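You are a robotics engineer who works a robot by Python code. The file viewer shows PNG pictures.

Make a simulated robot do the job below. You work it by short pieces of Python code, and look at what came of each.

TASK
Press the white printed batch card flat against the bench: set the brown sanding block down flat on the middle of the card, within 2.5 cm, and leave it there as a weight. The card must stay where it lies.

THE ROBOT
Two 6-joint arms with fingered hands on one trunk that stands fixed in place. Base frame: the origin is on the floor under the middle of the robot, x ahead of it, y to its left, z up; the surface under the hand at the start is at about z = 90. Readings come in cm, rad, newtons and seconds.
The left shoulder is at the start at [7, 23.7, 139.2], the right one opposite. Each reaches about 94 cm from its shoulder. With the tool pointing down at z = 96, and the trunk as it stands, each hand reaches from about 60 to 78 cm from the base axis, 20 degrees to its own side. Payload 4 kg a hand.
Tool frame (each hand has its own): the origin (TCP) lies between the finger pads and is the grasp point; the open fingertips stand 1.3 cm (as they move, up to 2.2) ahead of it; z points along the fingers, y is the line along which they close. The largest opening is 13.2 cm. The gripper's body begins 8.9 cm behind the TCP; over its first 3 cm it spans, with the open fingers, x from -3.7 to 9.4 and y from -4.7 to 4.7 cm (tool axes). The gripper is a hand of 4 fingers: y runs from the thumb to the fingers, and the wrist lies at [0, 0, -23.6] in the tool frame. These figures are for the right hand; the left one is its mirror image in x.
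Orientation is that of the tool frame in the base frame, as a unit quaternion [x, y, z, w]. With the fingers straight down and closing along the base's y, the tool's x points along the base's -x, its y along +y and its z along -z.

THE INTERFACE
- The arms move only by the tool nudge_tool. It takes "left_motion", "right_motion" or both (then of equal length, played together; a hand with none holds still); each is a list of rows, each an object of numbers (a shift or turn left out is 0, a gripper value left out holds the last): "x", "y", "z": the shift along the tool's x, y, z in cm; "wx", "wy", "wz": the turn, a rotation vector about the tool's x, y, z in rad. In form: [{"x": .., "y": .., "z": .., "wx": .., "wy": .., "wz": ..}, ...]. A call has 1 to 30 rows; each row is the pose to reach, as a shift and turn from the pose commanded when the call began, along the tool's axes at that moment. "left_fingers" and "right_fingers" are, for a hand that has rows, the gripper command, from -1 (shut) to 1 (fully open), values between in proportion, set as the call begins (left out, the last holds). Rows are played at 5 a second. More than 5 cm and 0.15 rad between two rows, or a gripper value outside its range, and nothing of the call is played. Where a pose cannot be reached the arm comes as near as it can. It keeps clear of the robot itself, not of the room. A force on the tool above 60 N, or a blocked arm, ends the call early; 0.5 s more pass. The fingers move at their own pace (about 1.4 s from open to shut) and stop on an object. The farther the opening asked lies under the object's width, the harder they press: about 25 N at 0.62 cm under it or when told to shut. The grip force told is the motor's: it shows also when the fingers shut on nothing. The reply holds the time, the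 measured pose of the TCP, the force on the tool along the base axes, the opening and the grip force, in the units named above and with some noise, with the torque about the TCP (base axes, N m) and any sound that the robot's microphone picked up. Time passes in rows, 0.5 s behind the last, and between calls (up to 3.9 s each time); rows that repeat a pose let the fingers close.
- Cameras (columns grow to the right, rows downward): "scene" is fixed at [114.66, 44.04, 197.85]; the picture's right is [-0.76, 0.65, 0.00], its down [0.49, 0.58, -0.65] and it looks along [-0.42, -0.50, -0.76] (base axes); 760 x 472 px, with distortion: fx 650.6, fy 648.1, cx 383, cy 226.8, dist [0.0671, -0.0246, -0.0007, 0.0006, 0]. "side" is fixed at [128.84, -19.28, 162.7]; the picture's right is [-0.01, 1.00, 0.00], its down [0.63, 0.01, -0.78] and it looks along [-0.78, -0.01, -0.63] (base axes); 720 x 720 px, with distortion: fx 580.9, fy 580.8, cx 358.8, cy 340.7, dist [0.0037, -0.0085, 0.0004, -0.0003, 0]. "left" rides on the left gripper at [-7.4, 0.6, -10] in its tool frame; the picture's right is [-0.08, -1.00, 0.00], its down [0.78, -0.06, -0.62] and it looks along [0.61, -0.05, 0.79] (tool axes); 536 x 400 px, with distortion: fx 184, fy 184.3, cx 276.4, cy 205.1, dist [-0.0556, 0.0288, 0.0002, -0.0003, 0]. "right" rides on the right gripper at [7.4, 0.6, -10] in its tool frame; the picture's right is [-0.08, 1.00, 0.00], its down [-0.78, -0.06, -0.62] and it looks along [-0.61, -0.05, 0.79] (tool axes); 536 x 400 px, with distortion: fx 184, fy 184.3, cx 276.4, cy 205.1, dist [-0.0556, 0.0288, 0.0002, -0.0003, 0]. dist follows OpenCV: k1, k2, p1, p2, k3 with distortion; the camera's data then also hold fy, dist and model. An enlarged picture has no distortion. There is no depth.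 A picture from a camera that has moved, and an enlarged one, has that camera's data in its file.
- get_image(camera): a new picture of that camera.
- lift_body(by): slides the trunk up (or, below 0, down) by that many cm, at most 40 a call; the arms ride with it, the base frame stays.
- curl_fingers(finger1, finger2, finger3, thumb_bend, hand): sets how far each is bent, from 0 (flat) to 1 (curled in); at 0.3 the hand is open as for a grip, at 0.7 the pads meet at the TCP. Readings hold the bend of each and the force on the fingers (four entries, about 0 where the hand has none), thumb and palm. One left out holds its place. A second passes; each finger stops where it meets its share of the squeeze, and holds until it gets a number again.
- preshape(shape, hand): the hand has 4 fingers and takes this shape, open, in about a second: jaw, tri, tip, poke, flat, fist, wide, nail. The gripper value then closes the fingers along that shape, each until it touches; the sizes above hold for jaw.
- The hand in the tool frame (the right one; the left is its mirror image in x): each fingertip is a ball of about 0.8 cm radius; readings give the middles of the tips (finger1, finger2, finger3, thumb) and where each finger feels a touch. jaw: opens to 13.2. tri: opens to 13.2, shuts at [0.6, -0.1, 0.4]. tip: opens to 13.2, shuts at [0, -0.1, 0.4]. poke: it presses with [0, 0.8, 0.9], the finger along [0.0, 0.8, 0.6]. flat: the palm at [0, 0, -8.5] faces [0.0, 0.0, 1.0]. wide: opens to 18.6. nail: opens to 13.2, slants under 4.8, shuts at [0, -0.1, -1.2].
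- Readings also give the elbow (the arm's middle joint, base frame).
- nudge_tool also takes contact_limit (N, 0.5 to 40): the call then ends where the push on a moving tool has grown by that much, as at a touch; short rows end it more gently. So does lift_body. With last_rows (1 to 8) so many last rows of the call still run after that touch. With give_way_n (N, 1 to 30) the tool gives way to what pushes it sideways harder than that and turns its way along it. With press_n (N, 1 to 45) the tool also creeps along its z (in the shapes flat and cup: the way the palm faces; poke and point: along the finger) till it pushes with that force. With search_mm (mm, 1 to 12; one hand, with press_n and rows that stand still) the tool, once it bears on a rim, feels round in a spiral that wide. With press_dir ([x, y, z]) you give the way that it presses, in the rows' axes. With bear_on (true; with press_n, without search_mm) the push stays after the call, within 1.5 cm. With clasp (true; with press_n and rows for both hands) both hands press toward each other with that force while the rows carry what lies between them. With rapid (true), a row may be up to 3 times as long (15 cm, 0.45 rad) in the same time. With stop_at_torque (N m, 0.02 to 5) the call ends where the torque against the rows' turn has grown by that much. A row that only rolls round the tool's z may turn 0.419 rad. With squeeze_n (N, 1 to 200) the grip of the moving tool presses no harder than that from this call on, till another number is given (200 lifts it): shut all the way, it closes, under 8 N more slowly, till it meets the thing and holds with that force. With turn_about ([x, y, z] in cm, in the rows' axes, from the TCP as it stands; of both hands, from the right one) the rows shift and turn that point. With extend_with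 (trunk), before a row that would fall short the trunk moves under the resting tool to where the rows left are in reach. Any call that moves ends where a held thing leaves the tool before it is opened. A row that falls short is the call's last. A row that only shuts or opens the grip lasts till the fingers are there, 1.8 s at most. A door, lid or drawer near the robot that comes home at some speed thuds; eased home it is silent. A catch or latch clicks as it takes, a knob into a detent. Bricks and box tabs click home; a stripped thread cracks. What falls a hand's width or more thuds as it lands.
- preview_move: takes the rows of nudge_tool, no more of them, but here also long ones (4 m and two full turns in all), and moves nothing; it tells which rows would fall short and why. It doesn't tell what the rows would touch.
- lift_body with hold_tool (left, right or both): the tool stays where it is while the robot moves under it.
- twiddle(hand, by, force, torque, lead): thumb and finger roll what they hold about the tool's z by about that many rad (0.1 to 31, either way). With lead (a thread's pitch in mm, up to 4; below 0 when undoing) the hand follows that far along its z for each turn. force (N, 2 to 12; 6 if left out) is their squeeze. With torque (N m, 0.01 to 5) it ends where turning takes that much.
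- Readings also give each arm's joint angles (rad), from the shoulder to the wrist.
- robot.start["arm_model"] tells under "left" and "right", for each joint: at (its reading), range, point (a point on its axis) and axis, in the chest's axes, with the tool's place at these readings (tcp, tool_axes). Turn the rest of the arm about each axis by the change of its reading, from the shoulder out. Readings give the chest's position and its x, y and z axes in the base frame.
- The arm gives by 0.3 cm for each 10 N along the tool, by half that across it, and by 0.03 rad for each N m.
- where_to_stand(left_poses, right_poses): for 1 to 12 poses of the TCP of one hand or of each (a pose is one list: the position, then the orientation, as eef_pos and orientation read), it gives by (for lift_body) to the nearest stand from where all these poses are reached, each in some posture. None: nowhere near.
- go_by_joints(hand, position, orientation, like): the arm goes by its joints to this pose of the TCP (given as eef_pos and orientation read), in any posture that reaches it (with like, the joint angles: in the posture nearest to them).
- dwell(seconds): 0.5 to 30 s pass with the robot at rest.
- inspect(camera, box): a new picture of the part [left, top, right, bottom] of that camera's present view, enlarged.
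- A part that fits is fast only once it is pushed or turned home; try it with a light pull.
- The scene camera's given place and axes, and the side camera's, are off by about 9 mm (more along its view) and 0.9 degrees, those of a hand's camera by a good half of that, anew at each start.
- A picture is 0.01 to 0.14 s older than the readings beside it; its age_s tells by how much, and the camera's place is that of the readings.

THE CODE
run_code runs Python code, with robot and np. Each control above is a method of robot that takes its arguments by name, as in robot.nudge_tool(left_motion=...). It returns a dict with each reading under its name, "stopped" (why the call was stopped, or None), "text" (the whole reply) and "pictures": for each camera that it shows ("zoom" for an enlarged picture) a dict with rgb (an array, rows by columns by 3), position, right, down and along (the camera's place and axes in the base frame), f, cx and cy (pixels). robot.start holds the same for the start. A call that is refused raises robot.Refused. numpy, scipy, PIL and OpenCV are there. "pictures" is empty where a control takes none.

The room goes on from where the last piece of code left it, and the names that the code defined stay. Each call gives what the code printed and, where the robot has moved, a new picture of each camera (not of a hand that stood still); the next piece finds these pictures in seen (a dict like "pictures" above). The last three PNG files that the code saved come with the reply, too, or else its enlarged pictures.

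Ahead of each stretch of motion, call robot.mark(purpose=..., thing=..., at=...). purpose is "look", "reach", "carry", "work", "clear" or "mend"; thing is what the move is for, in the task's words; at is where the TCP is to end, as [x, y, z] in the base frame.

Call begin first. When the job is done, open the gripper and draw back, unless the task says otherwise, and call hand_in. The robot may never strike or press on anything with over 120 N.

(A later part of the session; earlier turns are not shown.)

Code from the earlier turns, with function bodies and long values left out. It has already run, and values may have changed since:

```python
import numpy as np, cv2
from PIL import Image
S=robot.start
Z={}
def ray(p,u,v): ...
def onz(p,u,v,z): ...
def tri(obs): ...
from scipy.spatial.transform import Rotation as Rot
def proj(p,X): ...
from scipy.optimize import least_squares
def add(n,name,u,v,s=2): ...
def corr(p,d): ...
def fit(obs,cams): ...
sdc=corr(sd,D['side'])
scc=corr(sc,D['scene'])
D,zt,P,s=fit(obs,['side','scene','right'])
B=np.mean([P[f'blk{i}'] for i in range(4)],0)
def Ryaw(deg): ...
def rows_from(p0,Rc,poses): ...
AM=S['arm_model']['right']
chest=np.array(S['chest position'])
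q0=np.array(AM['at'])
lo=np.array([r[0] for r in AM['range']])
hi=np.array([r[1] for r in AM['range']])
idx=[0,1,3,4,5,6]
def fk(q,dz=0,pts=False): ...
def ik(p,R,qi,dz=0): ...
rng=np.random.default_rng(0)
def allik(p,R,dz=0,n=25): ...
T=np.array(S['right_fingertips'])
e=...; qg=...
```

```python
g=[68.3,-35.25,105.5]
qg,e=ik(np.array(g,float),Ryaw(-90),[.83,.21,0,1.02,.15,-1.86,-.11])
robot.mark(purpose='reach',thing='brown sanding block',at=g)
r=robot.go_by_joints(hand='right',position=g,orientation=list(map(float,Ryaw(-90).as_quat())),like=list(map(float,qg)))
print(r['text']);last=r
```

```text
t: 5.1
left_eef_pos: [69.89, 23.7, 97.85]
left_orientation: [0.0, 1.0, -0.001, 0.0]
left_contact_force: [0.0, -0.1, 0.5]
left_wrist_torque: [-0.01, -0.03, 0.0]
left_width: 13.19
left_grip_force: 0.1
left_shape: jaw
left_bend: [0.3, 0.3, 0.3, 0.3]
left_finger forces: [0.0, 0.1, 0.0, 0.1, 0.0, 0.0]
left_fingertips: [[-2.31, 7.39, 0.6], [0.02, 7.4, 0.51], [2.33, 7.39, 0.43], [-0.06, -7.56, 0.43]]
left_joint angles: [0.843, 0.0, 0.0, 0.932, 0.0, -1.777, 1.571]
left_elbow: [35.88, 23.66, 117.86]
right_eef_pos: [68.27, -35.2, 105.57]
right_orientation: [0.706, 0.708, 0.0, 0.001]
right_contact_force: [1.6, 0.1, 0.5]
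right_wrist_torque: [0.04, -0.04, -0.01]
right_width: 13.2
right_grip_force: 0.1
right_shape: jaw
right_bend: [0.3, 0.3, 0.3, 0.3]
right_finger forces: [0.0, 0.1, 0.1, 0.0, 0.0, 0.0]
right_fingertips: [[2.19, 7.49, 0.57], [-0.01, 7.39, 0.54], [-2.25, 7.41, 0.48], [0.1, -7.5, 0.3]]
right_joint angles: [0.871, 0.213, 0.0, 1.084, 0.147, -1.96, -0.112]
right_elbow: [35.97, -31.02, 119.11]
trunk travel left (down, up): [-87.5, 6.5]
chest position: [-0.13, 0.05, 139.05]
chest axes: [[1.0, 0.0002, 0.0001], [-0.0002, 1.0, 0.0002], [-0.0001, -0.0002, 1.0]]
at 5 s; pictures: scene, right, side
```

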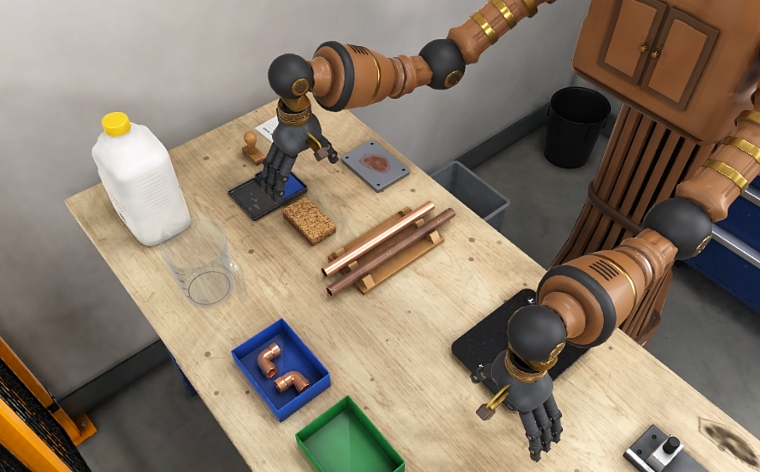

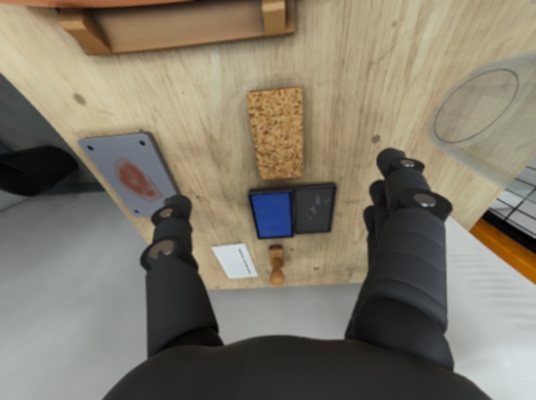

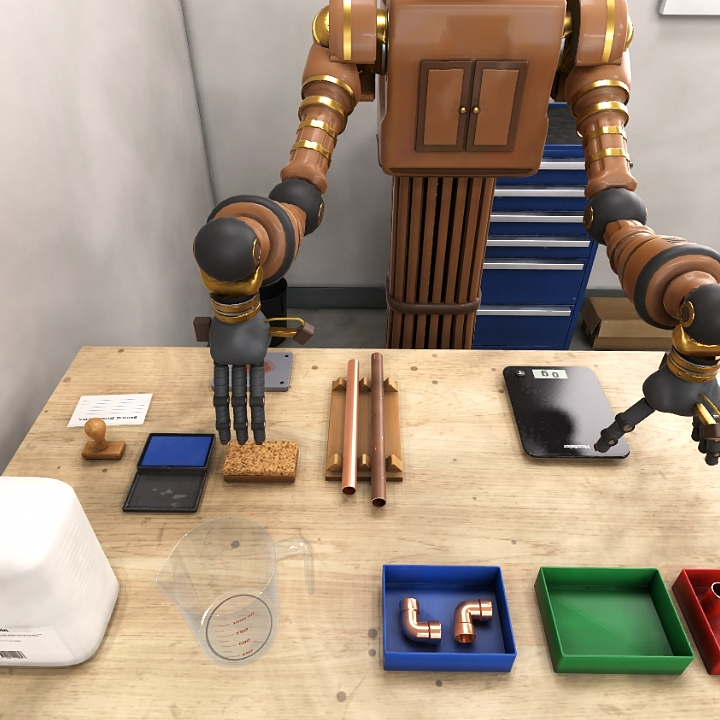

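```python
for n,(c,b) in {'right_b2':('right',[215,75,340,195]),'right_c2':('right',[195,220,305,295]),'side_rh2':('side',[190,370,310,490])}.items():
    r=robot.inspect(camera=c,box=b)
    Z[n]=r['pictures']['zoom']
    Image.fromarray(Z[n]['rgb']).save(n+'.png')
Rs=Rot.from_quat(S['right_orientation']);Rn=Rot.from_quat(last['right_orientation'])
def handD(Rn,d=None):
    d=D['right'] if d is None else d
    M=Rn*Rs.inv();return np.r_[M.apply(d[:3]),M.apply(d[3:])]
for i in range(4): print(proj(corr(Z['right_b2'],handD(Rn)),P[f'blk{i}']),proj(corr(Z['right_c2'],handD(Rn)),P[f'card{i}']))
tp=Rn.apply(last['right_fingertips'])+last['right_eef_pos']
print([proj(corr(Z['side_rh2'],D['side']),t) for t in tp])
```

```text
[204.32 352.98] [168.37 298.11]
[160.18  75.77] [ 78.98 148.82]
[341.56  55.11] [242.98 130.77]
[346.23 342.57] [306.32 285.7 ]
[array([421.68, 408.16]), array([323.08, 402.92]), array([221.65, 400.79]), array([422.76, -40.47])]
at 5 s; pictures: right_b2.png, right_c2.png, side_rh2.png
```

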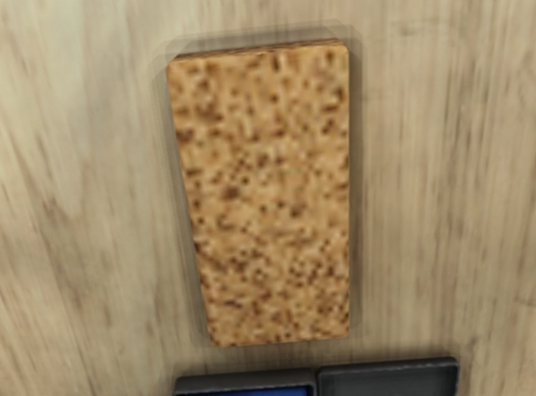

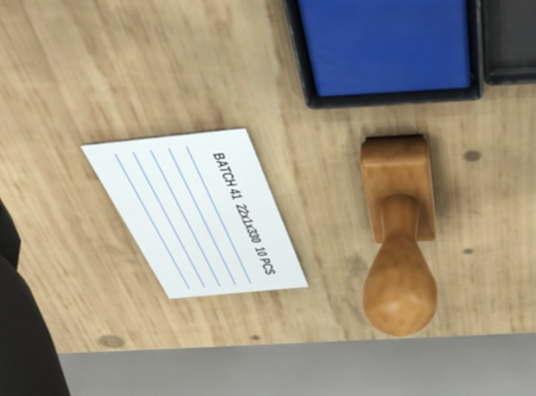

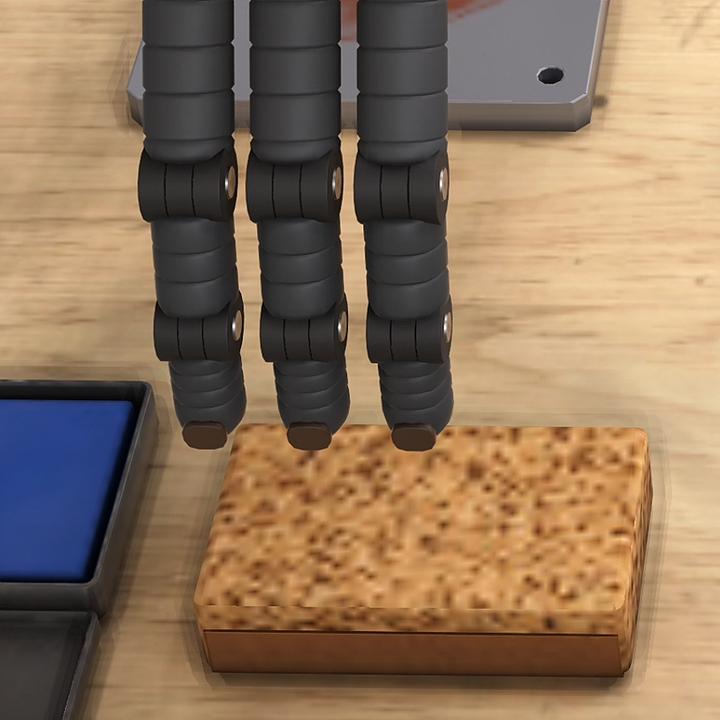

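```python
ob2=[(corr(Z['right_b2'],handD(Rn)),c) for c in [(210,347),(165,62),(349,43),(350,335)]]
bb=np.array([onz(p,*c,92.7) for p,c in ob2]);print(bb,bb.mean(0))
cc=np.array([onz(corr(Z['right_c2'],handD(Rn)),*c,zt) for c in [(169,298),(81,146),(246,128),(308,287)]]);print(cc,cc.mean(0))
Bg=np.r_[(bb.mean(0)[:2]+B[:2])/2,93.0];print(Bg)
cmd_p=np.array(g,float);cmd_R=Ryaw(-90)
def move(poses,**kw):
    global cmd_p,cmd_R,last
    r=robot.nudge_tool(right_motion=rows_from(cmd_p,cmd_R,poses),**kw)
    last=r
    if r['stopped']: cmd_p=np.array(r['right_eef_pos']);cmd_R=Rot.from_quat(r['right_orientation'])
    else: cmd_p=np.array(poses[-1][0],float);cmd_R=poses[-1][1]
    print('stopped',r['stopped']);print('\n'.join(l for l in r['text'].split('\n') if not l.startswith(('left_','chest','trunk'))))
    return r
def ease(n): 
    t=np.arange(1,n+1)/n;return t*t*(3-2*t)
poses=[(cmd_p+(Bg-cmd_p)*t,cmd_R) for t in ease(10)]
print(robot.preview_move(right_motion=rows_from(cmd_p,cmd_R,poses))['text'])
robot.mark(purpose='reach',thing='brown sanding block',at=list(map(float,Bg)))
r=move(poses,right_fingers=0.45)
```

```text
[[ 65.37 -40.38  92.7 ]
 [ 65.49 -29.41  92.7 ]
 [ 71.62 -29.44  92.7 ]
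 [ 71.62 -40.36  92.7 ]] [ 68.52 -34.9   92.7 ]
[[ 52.71 -70.22  90.12]
 [ 51.95 -57.4   90.12]
 [ 59.58 -56.9   90.12]
 [ 60.33 -69.89  90.12]] [ 56.15 -63.6   90.12]
[ 68.4  -35.07  93.  ]
every row is in reach
right fingertips at the last pose, as now bent (base frame): [[75.8, -32.8, 92.5], [75.8, -35.1, 92.5], [75.8, -37.4, 92.5], [60.9, -35.1, 92.6]]
stopped None
t: 7.5
right_eef_pos: [68.72, -35.24, 93.98]
right_orientation: [0.706, 0.708, 0.014, 0.015]
right_contact_force: [-5.2, -1.4, 20.0]
right_wrist_torque: [0.04, -1.12, -0.04]
right_width: 9.44
right_grip_force: 0.1
right_shape: jaw
right_bend: [0.41, 0.41, 0.41, 0.41]
right_finger forces: [9.0, 5.2, 5.7, 0.1, 0.0, 0.1]
right_fingertips: [[2.3, 5.48, 0.52], [-0.07, 5.64, 0.47], [-2.29, 5.54, 0.49], [-0.06, -5.85, 0.35]]
right_touch: [[2.44, 5.84, 1.44], [0.18, 5.88, 1.39], [-2.12, 5.95, 1.41], -]
right_joint angles: [0.777, 0.194, 0.0, 0.913, 0.143, -1.658, -0.124]
right_elbow: [33.8, -30.7, 116.05]
right joints allow a turn about the tool's z of: [3.142, -2.793]
at 7 s; pictures: scene, right, side
```

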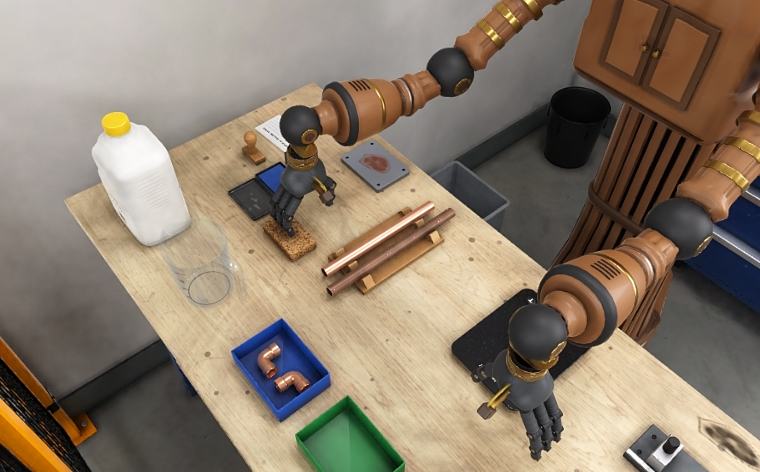

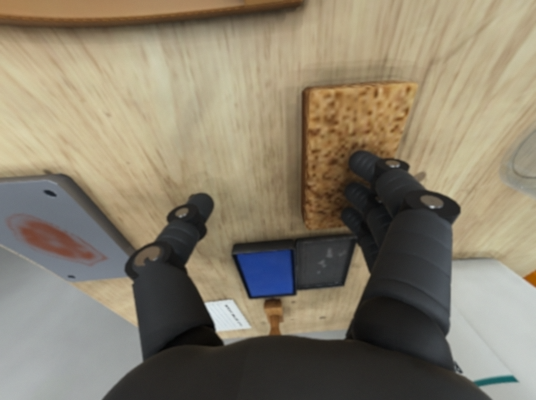

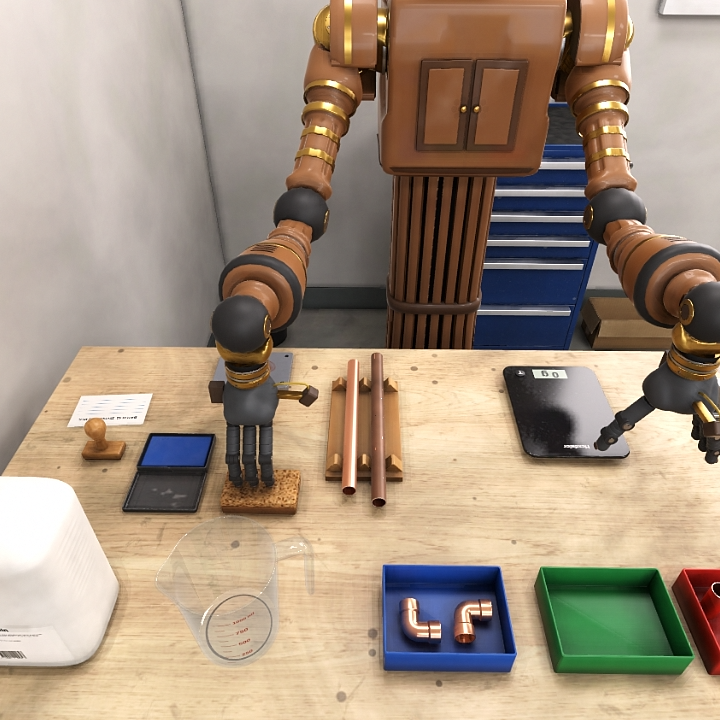

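```python
for n,(c,b) in {'side_b3':('side',[200,430,320,550]),'scene_b3':('scene',[240,195,345,275]),'right_b3':('right',[280,65,440,245])}.items():
    r=robot.inspect(camera=c,box=b)
    Z[n]=r['pictures']['zoom']
    Image.fromarray(Z[n]['rgb']).save(n+'.png')
```

```text
at 8 s; pictures: side_b3.png, scene_b3.png, right_b3.png
```

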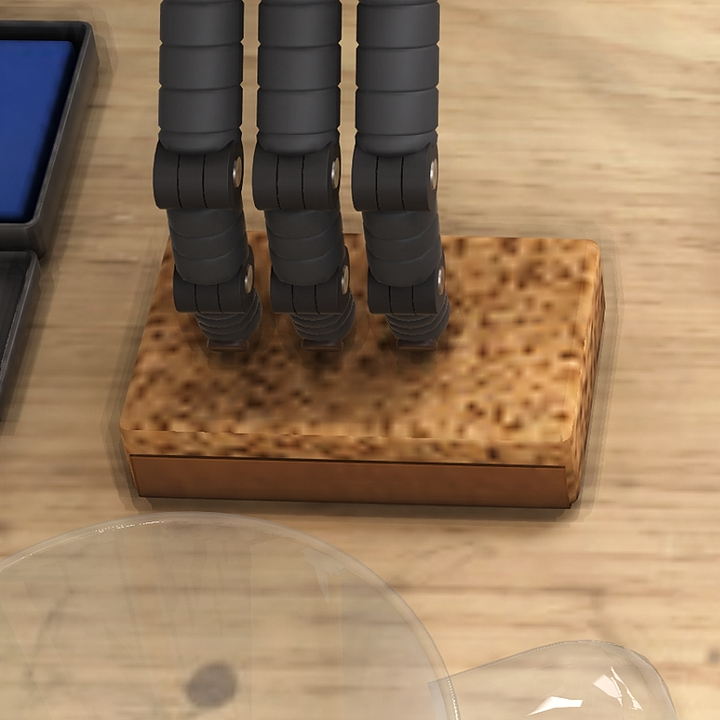

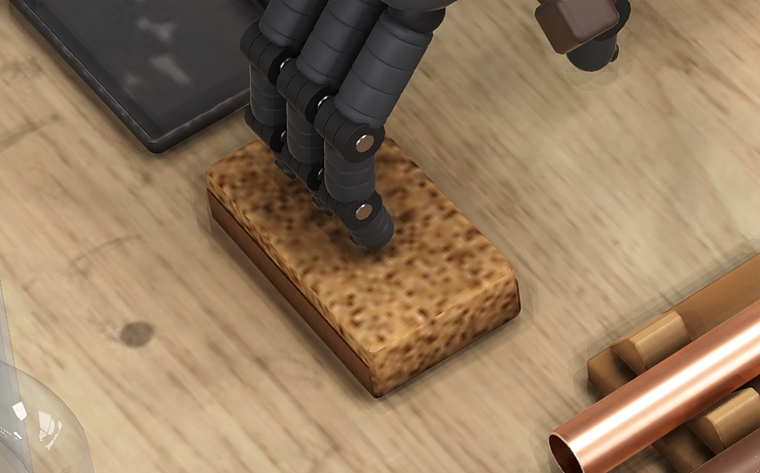

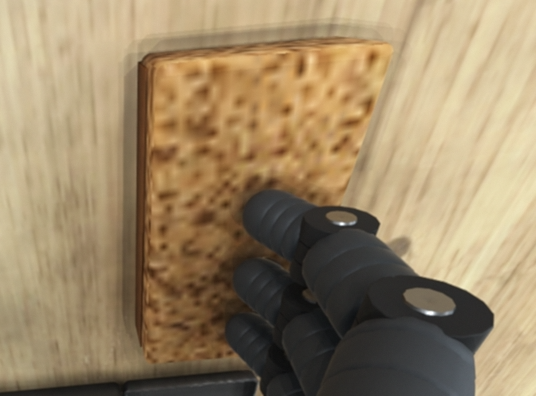

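```python
sb=corr(Z['side_b3'],D['side']);cb=corr(Z['scene_b3'],D['scene'])
a=np.array([onz(sb,*c,92.7) for c in [(168,230),(599,239),(572,441),(118,430)]]);print(a,a.mean(0))
b=np.array([onz(cb,*c,92.7) for c in [(517,269),(375,356),(205,171)]]);print(b,(b[0]+b[2])/2)
Rn=Rot.from_quat(last['right_orientation'])
c_=np.array([onz(corr(Z['right_b3'],handD(Rn)),*c,92.7) for c in [(147,363),(150,60),(394,43)]]);print(c_,(c_[0]+c_[2])/2)
print('touch',Rn.apply([[2.44,5.84,1.44],[0.18,5.88,1.39],[-2.12,5.95,1.41]])+last['right_eef_pos'])
for p in ([74,-34.3,92.2],[74,-34.3,97],[73,-34.3,97],[72,-35,101]):
    q,e=ik(np.array(p,float),Ryaw(-90),last['right_joint angles'],dz=-.2);print(p,q,round(e,2))
poses=[([68.6,-35,96.5],cmd_R),([74,-34.3,96.5],cmd_R),([74,-34.3,92.3],cmd_R),([72,-36,101],cmd_R),([56.1,-63.6,102],Ryaw(-86)),([56.1,-63.6,92.3],Ryaw(-86))]
print(robot.preview_move(right_motion=rows_from(cmd_p,cmd_R,poses))['text'])
```

```text
[[ 70.83 -39.91  92.7 ]
 [ 70.97 -28.91  92.7 ]
 [ 77.09 -29.    92.7 ]
 [ 76.92 -39.96  92.7 ]] [ 73.95 -34.45  92.7 ]
[[ 70.96 -29.01  92.7 ]
 [ 77.05 -29.02  92.7 ]
 [ 76.94 -39.92  92.7 ]] [ 73.95 -34.47  92.7 ]
[[ 70.89 -39.38  92.7 ]
 [ 70.89 -28.39  92.7 ]
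 [ 77.09 -28.62  92.7 ]] [ 73.99 -34.    92.7 ]
touch [[ 74.61 -32.79  92.78]
 [ 74.65 -35.05  92.83]
 [ 74.73 -37.34  92.82]]
[74, -34.3, 92.2] [ 1.15  0.15  0.    0.18  0.06 -1.31 -0.15] 1.22
[74, -34.3, 97] [ 1.21  0.15  0.    0.18  0.05 -1.39 -0.15] 0.09
[73, -34.3, 97] [ 1.06  0.16  0.    0.49  0.08 -1.55 -0.14] 0.0
[72, -35, 101] [ 0.99  0.18  0.    0.73  0.1  -1.73 -0.14] 0.0
right hand would fall short: row 3 (row 3: the arm is stretched; short by 3.9 cm and 0.0 rad; another posture of the arm reaches the last pose; with extend_with the robot looks for a place from which the rows are in reach)
right fingertips at the last pose, as now bent (base frame): [[61.5, -60.9, 91.8], [61.8, -63.2, 91.8], [61.9, -65.5, 91.8], [50.3, -64.0, 92.0]]
at 8 s; pictures: scene, side
```

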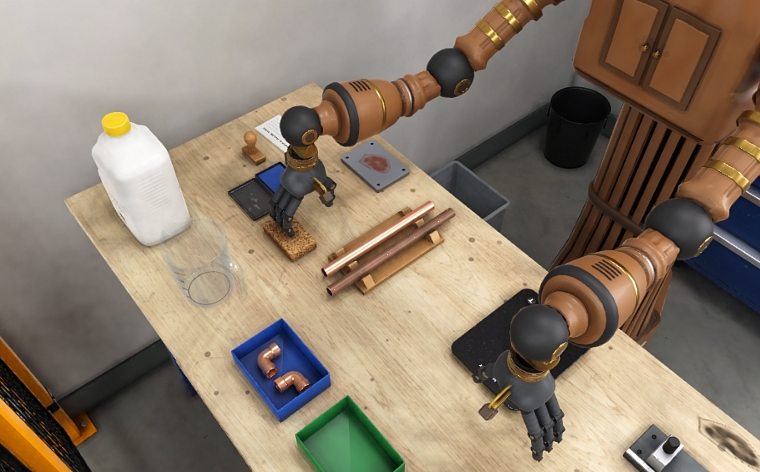

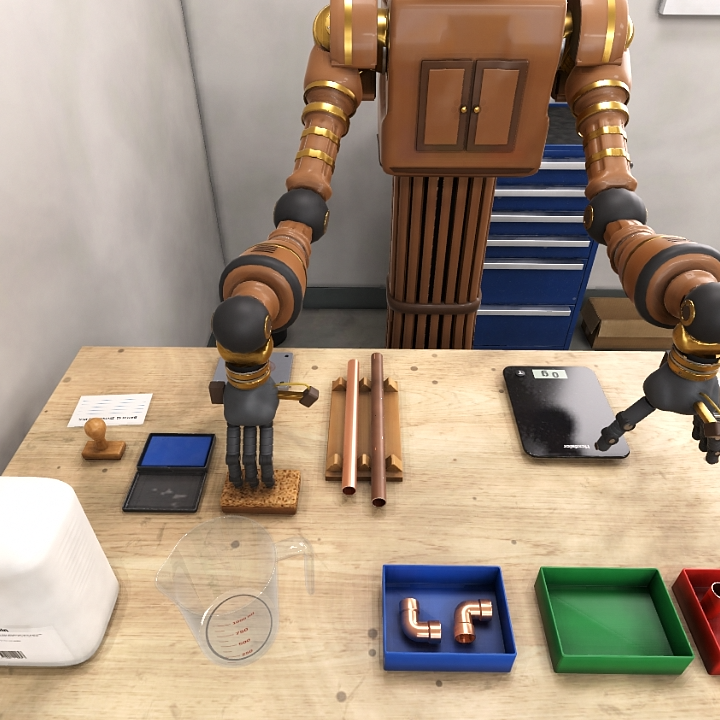

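```python
def Rt(yaw,th): return Rot.from_euler('z',yaw+90,degrees=True)*Rot.from_euler('y',-th,degrees=True)*Ryaw(-90)
print(Rt(-90,6).as_matrix())
for th in (3,4,5,6,7):
    R=Rt(-90.5,th)
    poses=[([68.6,-35,96.],cmd_R),([73.8,-34.3,96.],R),([73.8,-34.3,92.2],R)]
    q,e=ik(np.array(poses[-1][0]),R,last['right_joint angles'],dz=-.2)
    print(th,q,round(e,2),robot.preview_move(right_motion=rows_from(cmd_p,cmd_R,poses))['text'])
```

```text
[[-0.    0.99  0.1 ]
 [ 1.    0.   -0.  ]
 [-0.    0.1  -0.99]]
3 [ 1.14  0.15  0.    0.18  0.07 -1.27 -0.15] 0.15 every row is in reach
right fingertips at the last pose, as now bent (base frame): [[79.4, -32.0, 92.0], [79.5, -34.3, 92.0], [79.5, -36.6, 92.0], [68.0, -34.2, 91.6]]
4 [ 1.07  0.15  0.    0.32  0.09 -1.33 -0.14] 0.0 every row is in reach
right fingertips at the last pose, as now bent (base frame): [[79.4, -32.0, 92.1], [79.5, -34.3, 92.1], [79.5, -36.6, 92.1], [68.0, -34.2, 91.5]]
5 [ 1.01  0.16  0.    0.43  0.1  -1.36 -0.14] 0.0 every row is in reach
right fingertips at the last pose, as now bent (base frame): [[79.4, -32.0, 92.2], [79.5, -34.3, 92.2], [79.5, -36.6, 92.2], [68.0, -34.2, 91.4]]
6 [ 0.97  0.16  0.    0.5   0.1  -1.38 -0.13] 0.0 every row is in reach
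right fingertips at the last pose, as now bent (base frame): [[79.4, -32.0, 92.3], [79.5, -34.3, 92.3], [79.5, -36.6, 92.3], [68.1, -34.2, 91.3]]
7 [ 0.94  0.16  0.    0.56  0.11 -1.39 -0.13] 0.0 every row is in reach
right fingertips at the last pose, as now bent (base frame): [[79.4, -32.0, 92.4], [79.5, -34.3, 92.4], [79.5, -36.6, 92.4], [68.1, -34.3, 91.2]]
at 8 s; pictures: scene, side
```

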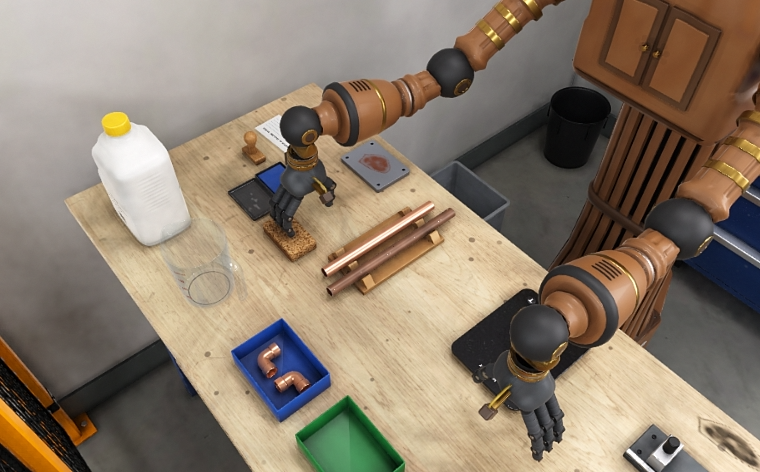

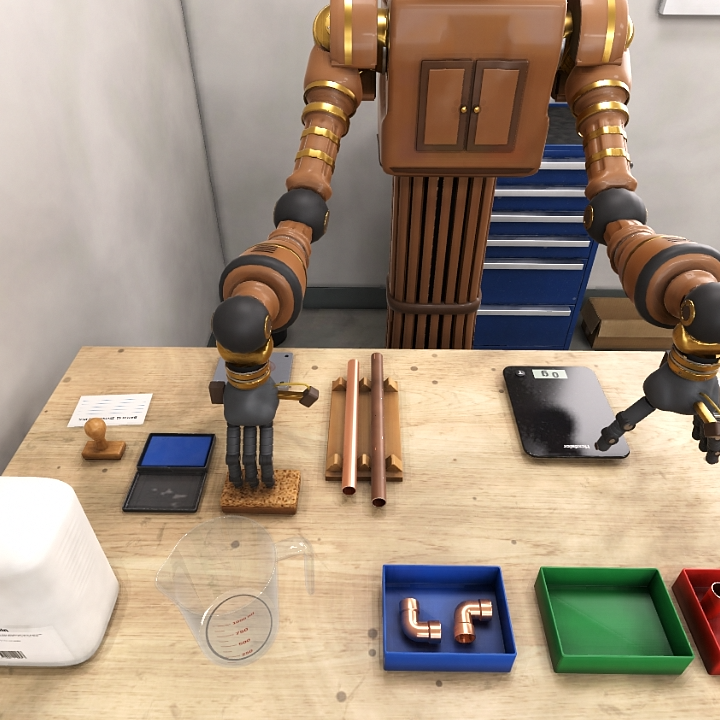

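```python
Rg=Rt(-90.5,5)
from scipy.spatial.transform import Slerp
def sl(Ra,Rb,t): return Ra*Rot.from_rotvec((Ra.inv()*Rb).as_rotvec()*t)
poses=[([68.4,-35.07,94.3],cmd_R),([68.5,-35.05,95.6],cmd_R),([69.4,-34.9,96.4],sl(cmd_R,Rg,.2)),([71.1,-34.7,96.7],sl(cmd_R,Rg,.5)),([72.8,-34.4,96.4],sl(cmd_R,Rg,.85)),([73.9,-34.3,95.6],Rg)]
robot.mark(purpose='mend',thing='brown sanding block',at=[73.9,-34.3,95.6])
r=move(poses)
```

```text
stopped None
t: 9.3
right_eef_pos: [73.92, -34.34, 95.64]
right_orientation: [0.71, 0.703, 0.03, 0.029]
right_contact_force: [-0.1, 0.2, 0.6]
right_wrist_torque: [0.0, -0.03, 0.01]
right_width: 9.56
right_grip_force: 0.1
right_shape: jaw
right_bend: [0.41, 0.41, 0.41, 0.41]
right_finger forces: [0.0, 0.0, 0.0, 0.0, 0.1, 0.0]
right_fingertips: [[2.31, 5.6, 0.53], [0.01, 5.55, 0.56], [-2.29, 5.54, 0.49], [-0.06, -5.85, 0.35]]
right_joint angles: [0.972, 0.164, 0.0, 0.606, 0.105, -1.501, -0.124]
right_elbow: [37.94, -29.67, 122.0]
right joints allow a turn about the tool's z of: [3.142, -2.793]
at 9 s; pictures: scene, right, left, side
```

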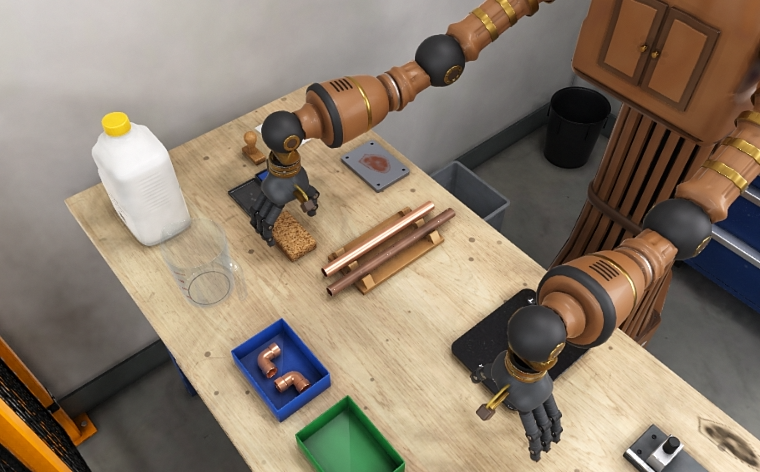

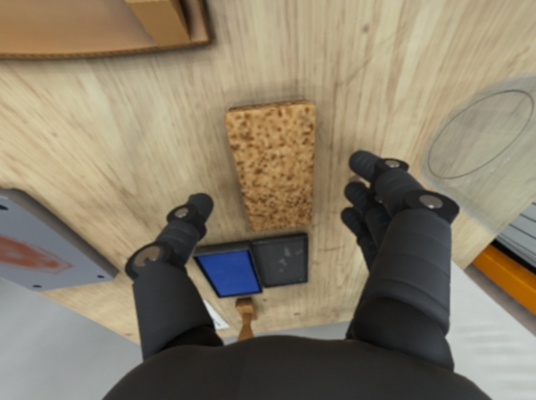

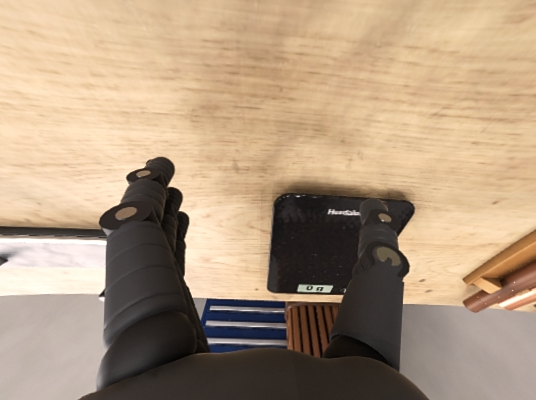

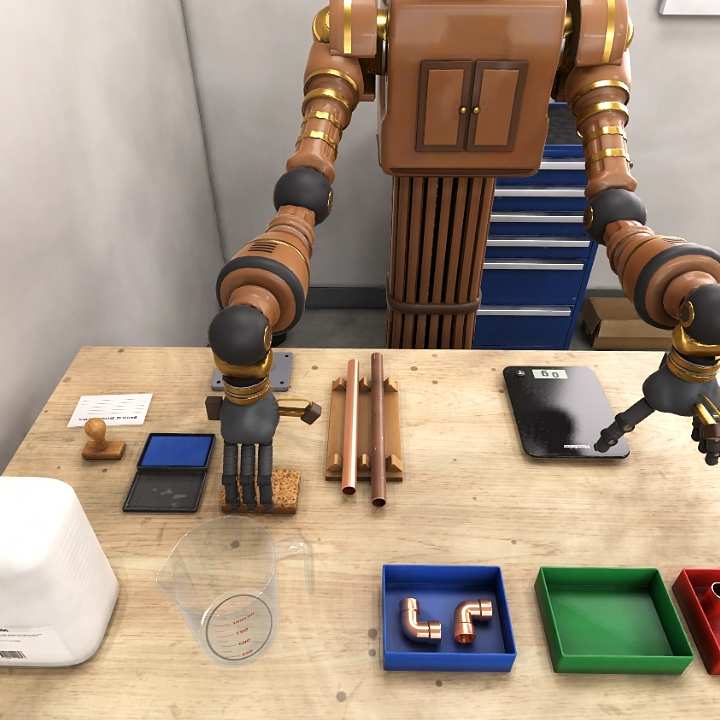

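```python
Rn=Rot.from_quat(last['right_orientation'])
hc=corr(seen['right'],handD(Rn))
a=np.array([onz(hc,*c,92.75) for c in [(250,231),(225,110),(315,100),(311,226)]]);print(a,a.mean(0))
G=np.array([73.95,-34.25,92.2])
robot.mark(purpose='reach',thing='brown sanding block',at=list(map(float,G)))
r=move([(cmd_p+(G-cmd_p)*t,Rg) for t in np.linspace(0,1,8)[1:]],contact_limit=5)
```

```text
[[ 70.75 -39.23  92.75]
 [ 71.28 -28.26  92.75]
 [ 77.12 -28.4   92.75]
 [ 76.9  -39.72  92.75]] [ 74.01 -33.9   92.75]
stopped None
t: 11.2
right_eef_pos: [73.83, -34.31, 92.26]
right_orientation: [0.71, 0.703, 0.03, 0.029]
right_contact_force: [-0.3, 0.0, -0.2]
right_wrist_torque: [0.01, -0.02, -0.02]
right_width: 9.56
right_grip_force: 0.0
right_shape: jaw
right_bend: [0.41, 0.41, 0.41, 0.41]
right_finger forces: [0.1, 0.1, 0.0, 0.0, 0.0, 0.0]
right_fingertips: [[2.31, 5.6, 0.53], [0.01, 5.55, 0.56], [-2.29, 5.54, 0.49], [-0.06, -5.85, 0.35]]
right_joint angles: [1.018, 0.157, 0.0, 0.421, 0.096, -1.36, -0.134]
right_elbow: [38.68, -29.29, 123.22]
right joints allow a turn about the tool's z of: [3.142, -2.793]
at 11 s; pictures: scene, right, side
```

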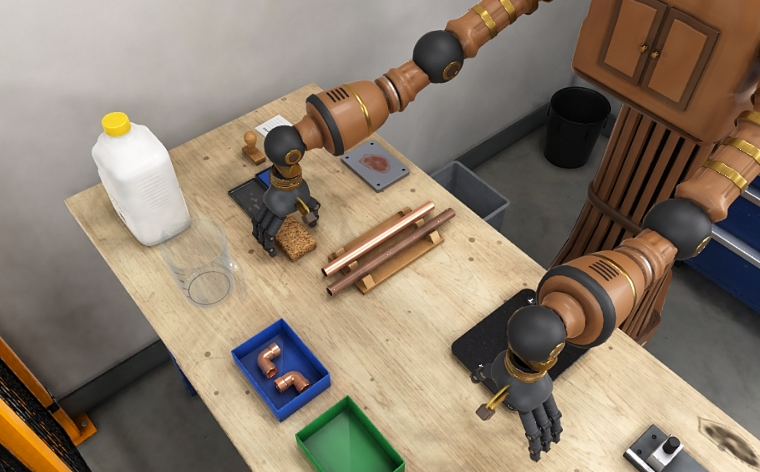

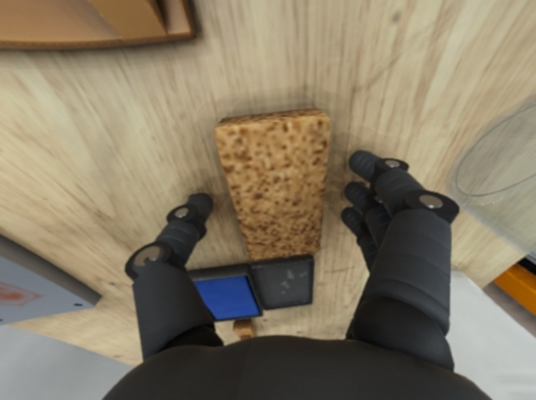

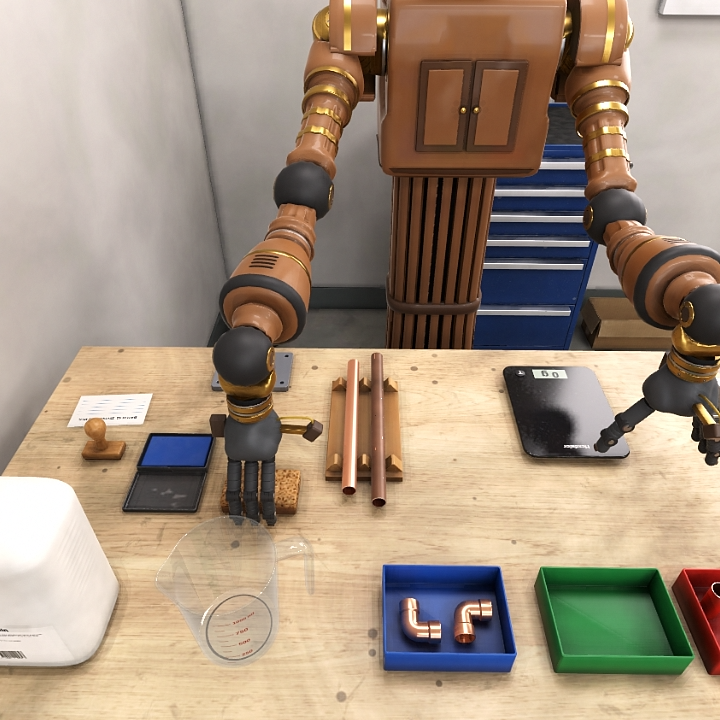

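```python
r=move([(G,Rg)],right_fingers=-1,squeeze_n=15)
```

```text
stopped None
t: 13.9
right_eef_pos: [73.84, -34.31, 92.28]
right_orientation: [0.71, 0.703, 0.03, 0.03]
right_contact_force: [-0.2, -0.3, 0.6]
right_mean force: [-0.03, -0.04, 0.26]
right_wrist_torque: [-0.02, 0.02, -0.02]
right_width: 5.74
right_grip_force: 14.8
right_shape: jaw
right_bend: [0.55, 0.55, 0.55, 0.5]
right_finger forces: [4.8, 4.7, 4.5, 0.0, 14.1, 0.0]
right_fingertips: [[2.23, 3.27, 0.54], [0.0, 3.28, 0.47], [-2.27, 3.22, 0.49], [0.01, -4.19, 0.26]]
right_touch: [[2.29, 2.66, 0.32], [0.06, 2.69, 0.54], [-2.29, 2.71, 0.44], [-0.03, -3.5, 0.39]]
right_joint angles: [1.021, 0.155, 0.0, 0.414, 0.096, -1.356, -0.136]
right_elbow: [38.88, -29.08, 123.27]
right joints allow a turn about the tool's z of: [3.142, -2.793]
at 14 s; pictures: scene, right, side
```

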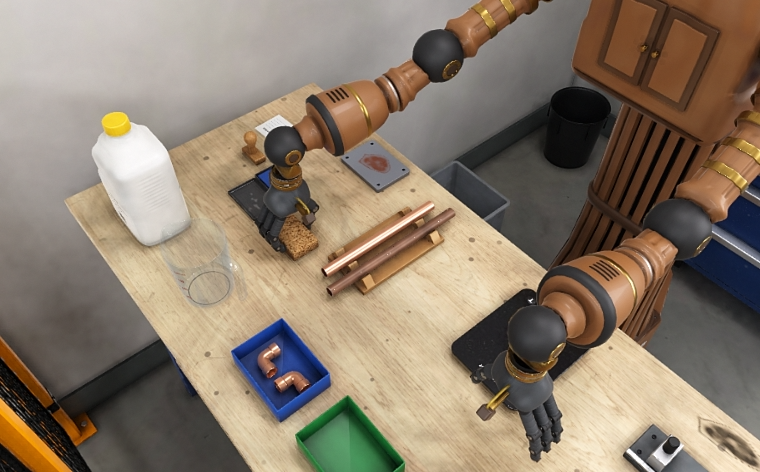

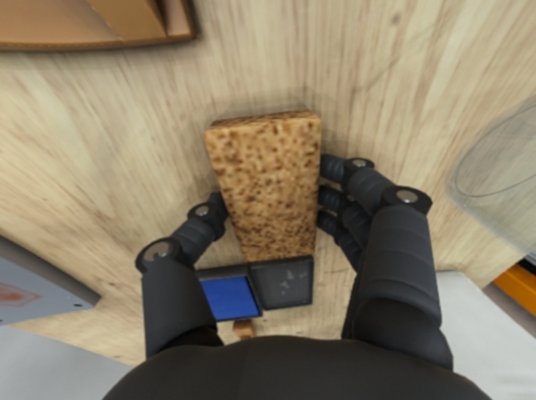

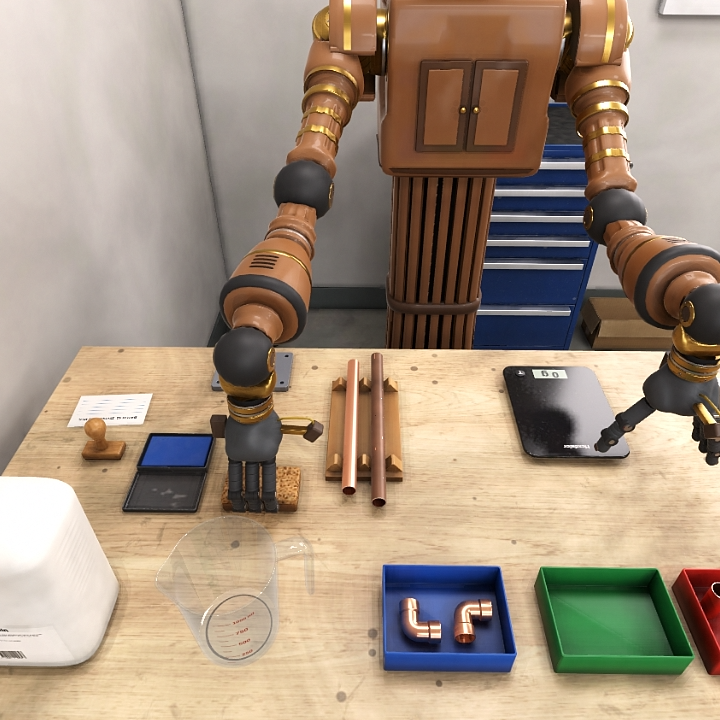

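```python
Cc=np.array([56.1,-63.62]);Rp=Rt(-86.3,5)
off=np.array([0.2,-0.42,0.4])  # block's middle in the tool frame
Tp=Cc-Rp.apply(off)[:2];print(Tp)
ctrl=np.array([G,[73.5,-34.25,101],[60,-38,103],[55,-55,103],[Tp[0],Tp[1],100],[Tp[0],Tp[1],95.0]])
from math import comb
def bez(c,t): n=len(c)-1;return sum(comb(n,i)*t**i*(1-t)**(n-i)*c[i] for i in range(n+1))
ts=np.linspace(0,1,400);pp=np.array([bez(ctrl,t) for t in ts]);L=np.r_[0,np.cumsum(np.linalg.norm(np.diff(pp,axis=0),axis=1))]
poses=[]
for e in ease(22):
    t=np.interp(e*L[-1],L,ts);poses.append((bez(ctrl,t),sl(Rg,Rp,np.clip((e-.1)/.8,0,1))))
hull=np.array([[x,y,z] for x in(-5.5,-3,0,3,5.5) for y,z in((2.7,2),(2.7,-.5))]+[[x,y,z] for x in(-3.2,0,3.2) for y,z in((4.2,.5),(5.3,-2),(6.3,-5),(5.5,-9))])
for p,R in poses:
    h=R.apply(hull)+p
    ax=np.c_[np.full(len(h),65.9),np.full(len(h),-61.15),np.clip(h[:,2],90,96.1)]
    print(p,'stamp gap',round(np.linalg.norm(h-ax,axis=1).min()-1.8,1))
pv=robot.preview_move(right_motion=rows_from(cmd_p,cmd_R,poses));print(pv['text'])
```

```text
[ 56.5  -63.79]
[ 73.93 -34.25  92.46] stamp gap 22.1
[ 73.83 -34.27  93.2 ] stamp gap 22.0
[ 73.5  -34.37  94.33] stamp gap 21.8
[ 72.8  -34.63  95.7 ] stamp gap 21.2
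[ 71.65 -35.18  97.12] stamp gap 20.4
[ 70.12 -36.08  98.42] stamp gap 19.0
[ 68.34 -37.37  99.5 ] stamp gap 17.3
[ 66.47 -39.03 100.35] stamp gap 15.4
[ 64.62 -41.01 100.97] stamp gap 13.3
[ 62.86 -43.26 101.38] stamp gap 11.1
[ 61.28 -45.72 101.59] stamp gap 9.0
[ 59.9  -48.31 101.62] stamp gap 7.0
[ 58.75 -50.95 101.47] stamp gap 5.5
[ 57.84 -53.56 101.15] stamp gap 4.5
[ 57.17 -56.07 100.66] stamp gap 4.5
[ 56.73 -58.38 100.  ] stamp gap 4.3
[ 56.49 -60.41  99.17] stamp gap 4.2
[ 56.41 -62.03  98.16] stamp gap 3.8
[ 56.43 -63.12  97.04] stamp gap 3.8
[ 56.48 -63.65  95.99] stamp gap 3.4
[ 56.49 -63.79  95.26] stamp gap 3.1
[ 56.5  -63.79  95.  ] stamp gap 3.0
every row is in reach
right fingertips at the last pose, as now bent (base frame): [[59.7, -61.3, 94.8], [59.8, -63.6, 94.8], [60.0, -65.9, 94.8], [52.3, -64.1, 94.3]]
at 14 s; pictures: scene, side
```

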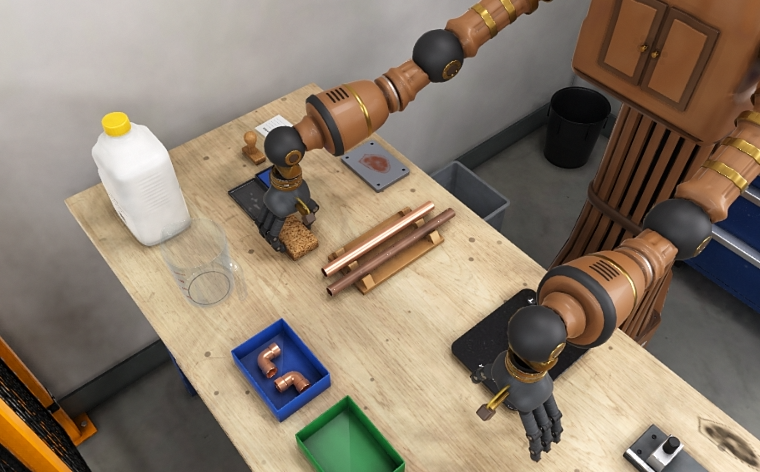

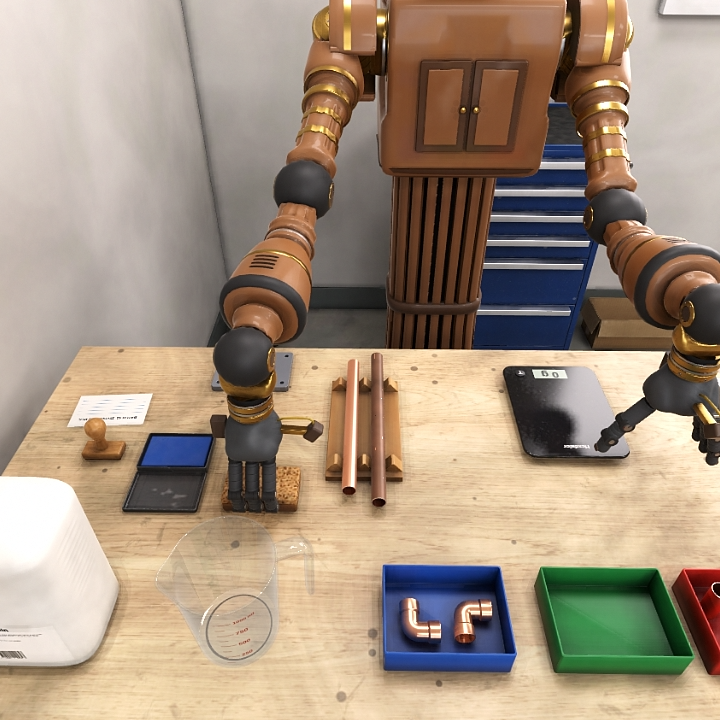

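```python
robot.mark(purpose='carry',thing='brown sanding block to the middle of the batch card',at=[float(Tp[0]),float(Tp[1]),92.3])
r=move(poses)
for n,(c,b) in {'side_c4':('side',[45,345,175,475]),'scene_c4':('scene',[225,80,335,170]),'right_c4':('right',[180,80,360,290])}.items():
    r=robot.inspect(camera=c,box=b)
    Z[n]=r['pictures']['zoom']
    Image.fromarray(Z[n]['rgb']).save(n+'.png')
```

```text
stopped None
t: 18.9
right_eef_pos: [56.66, -63.65, 94.82]
right_orientation: [0.684, 0.728, 0.032, 0.03]
right_contact_force: [0.1, -0.5, -0.2]
right_wrist_torque: [0.0, -0.01, -0.01]
right_width: 5.67
right_grip_force: 14.9
right_shape: jaw
right_bend: [0.55, 0.55, 0.55, 0.5]
right_finger forces: [4.9, 4.8, 4.8, 0.1, 14.5, 0.0]
right_fingertips: [[2.23, 3.27, 0.54], [0.0, 3.28, 0.47], [-2.27, 3.22, 0.49], [0.01, -4.19, 0.26]]
right_touch: [[2.31, 2.64, 0.38], [-0.07, 2.65, 0.52], [-2.39, 2.71, 0.44], [0.1, -3.53, 0.32]]
right_joint angles: [0.583, 0.747, 0.0, 0.916, 0.646, -1.555, -0.49]
right_elbow: [24.09, -47.95, 118.89]
right joints allow a turn about the tool's z of: [3.491, -2.443]
at 19 s; pictures: scene, right, side, side_c4.png, scene_c4.png, right_c4.png
```

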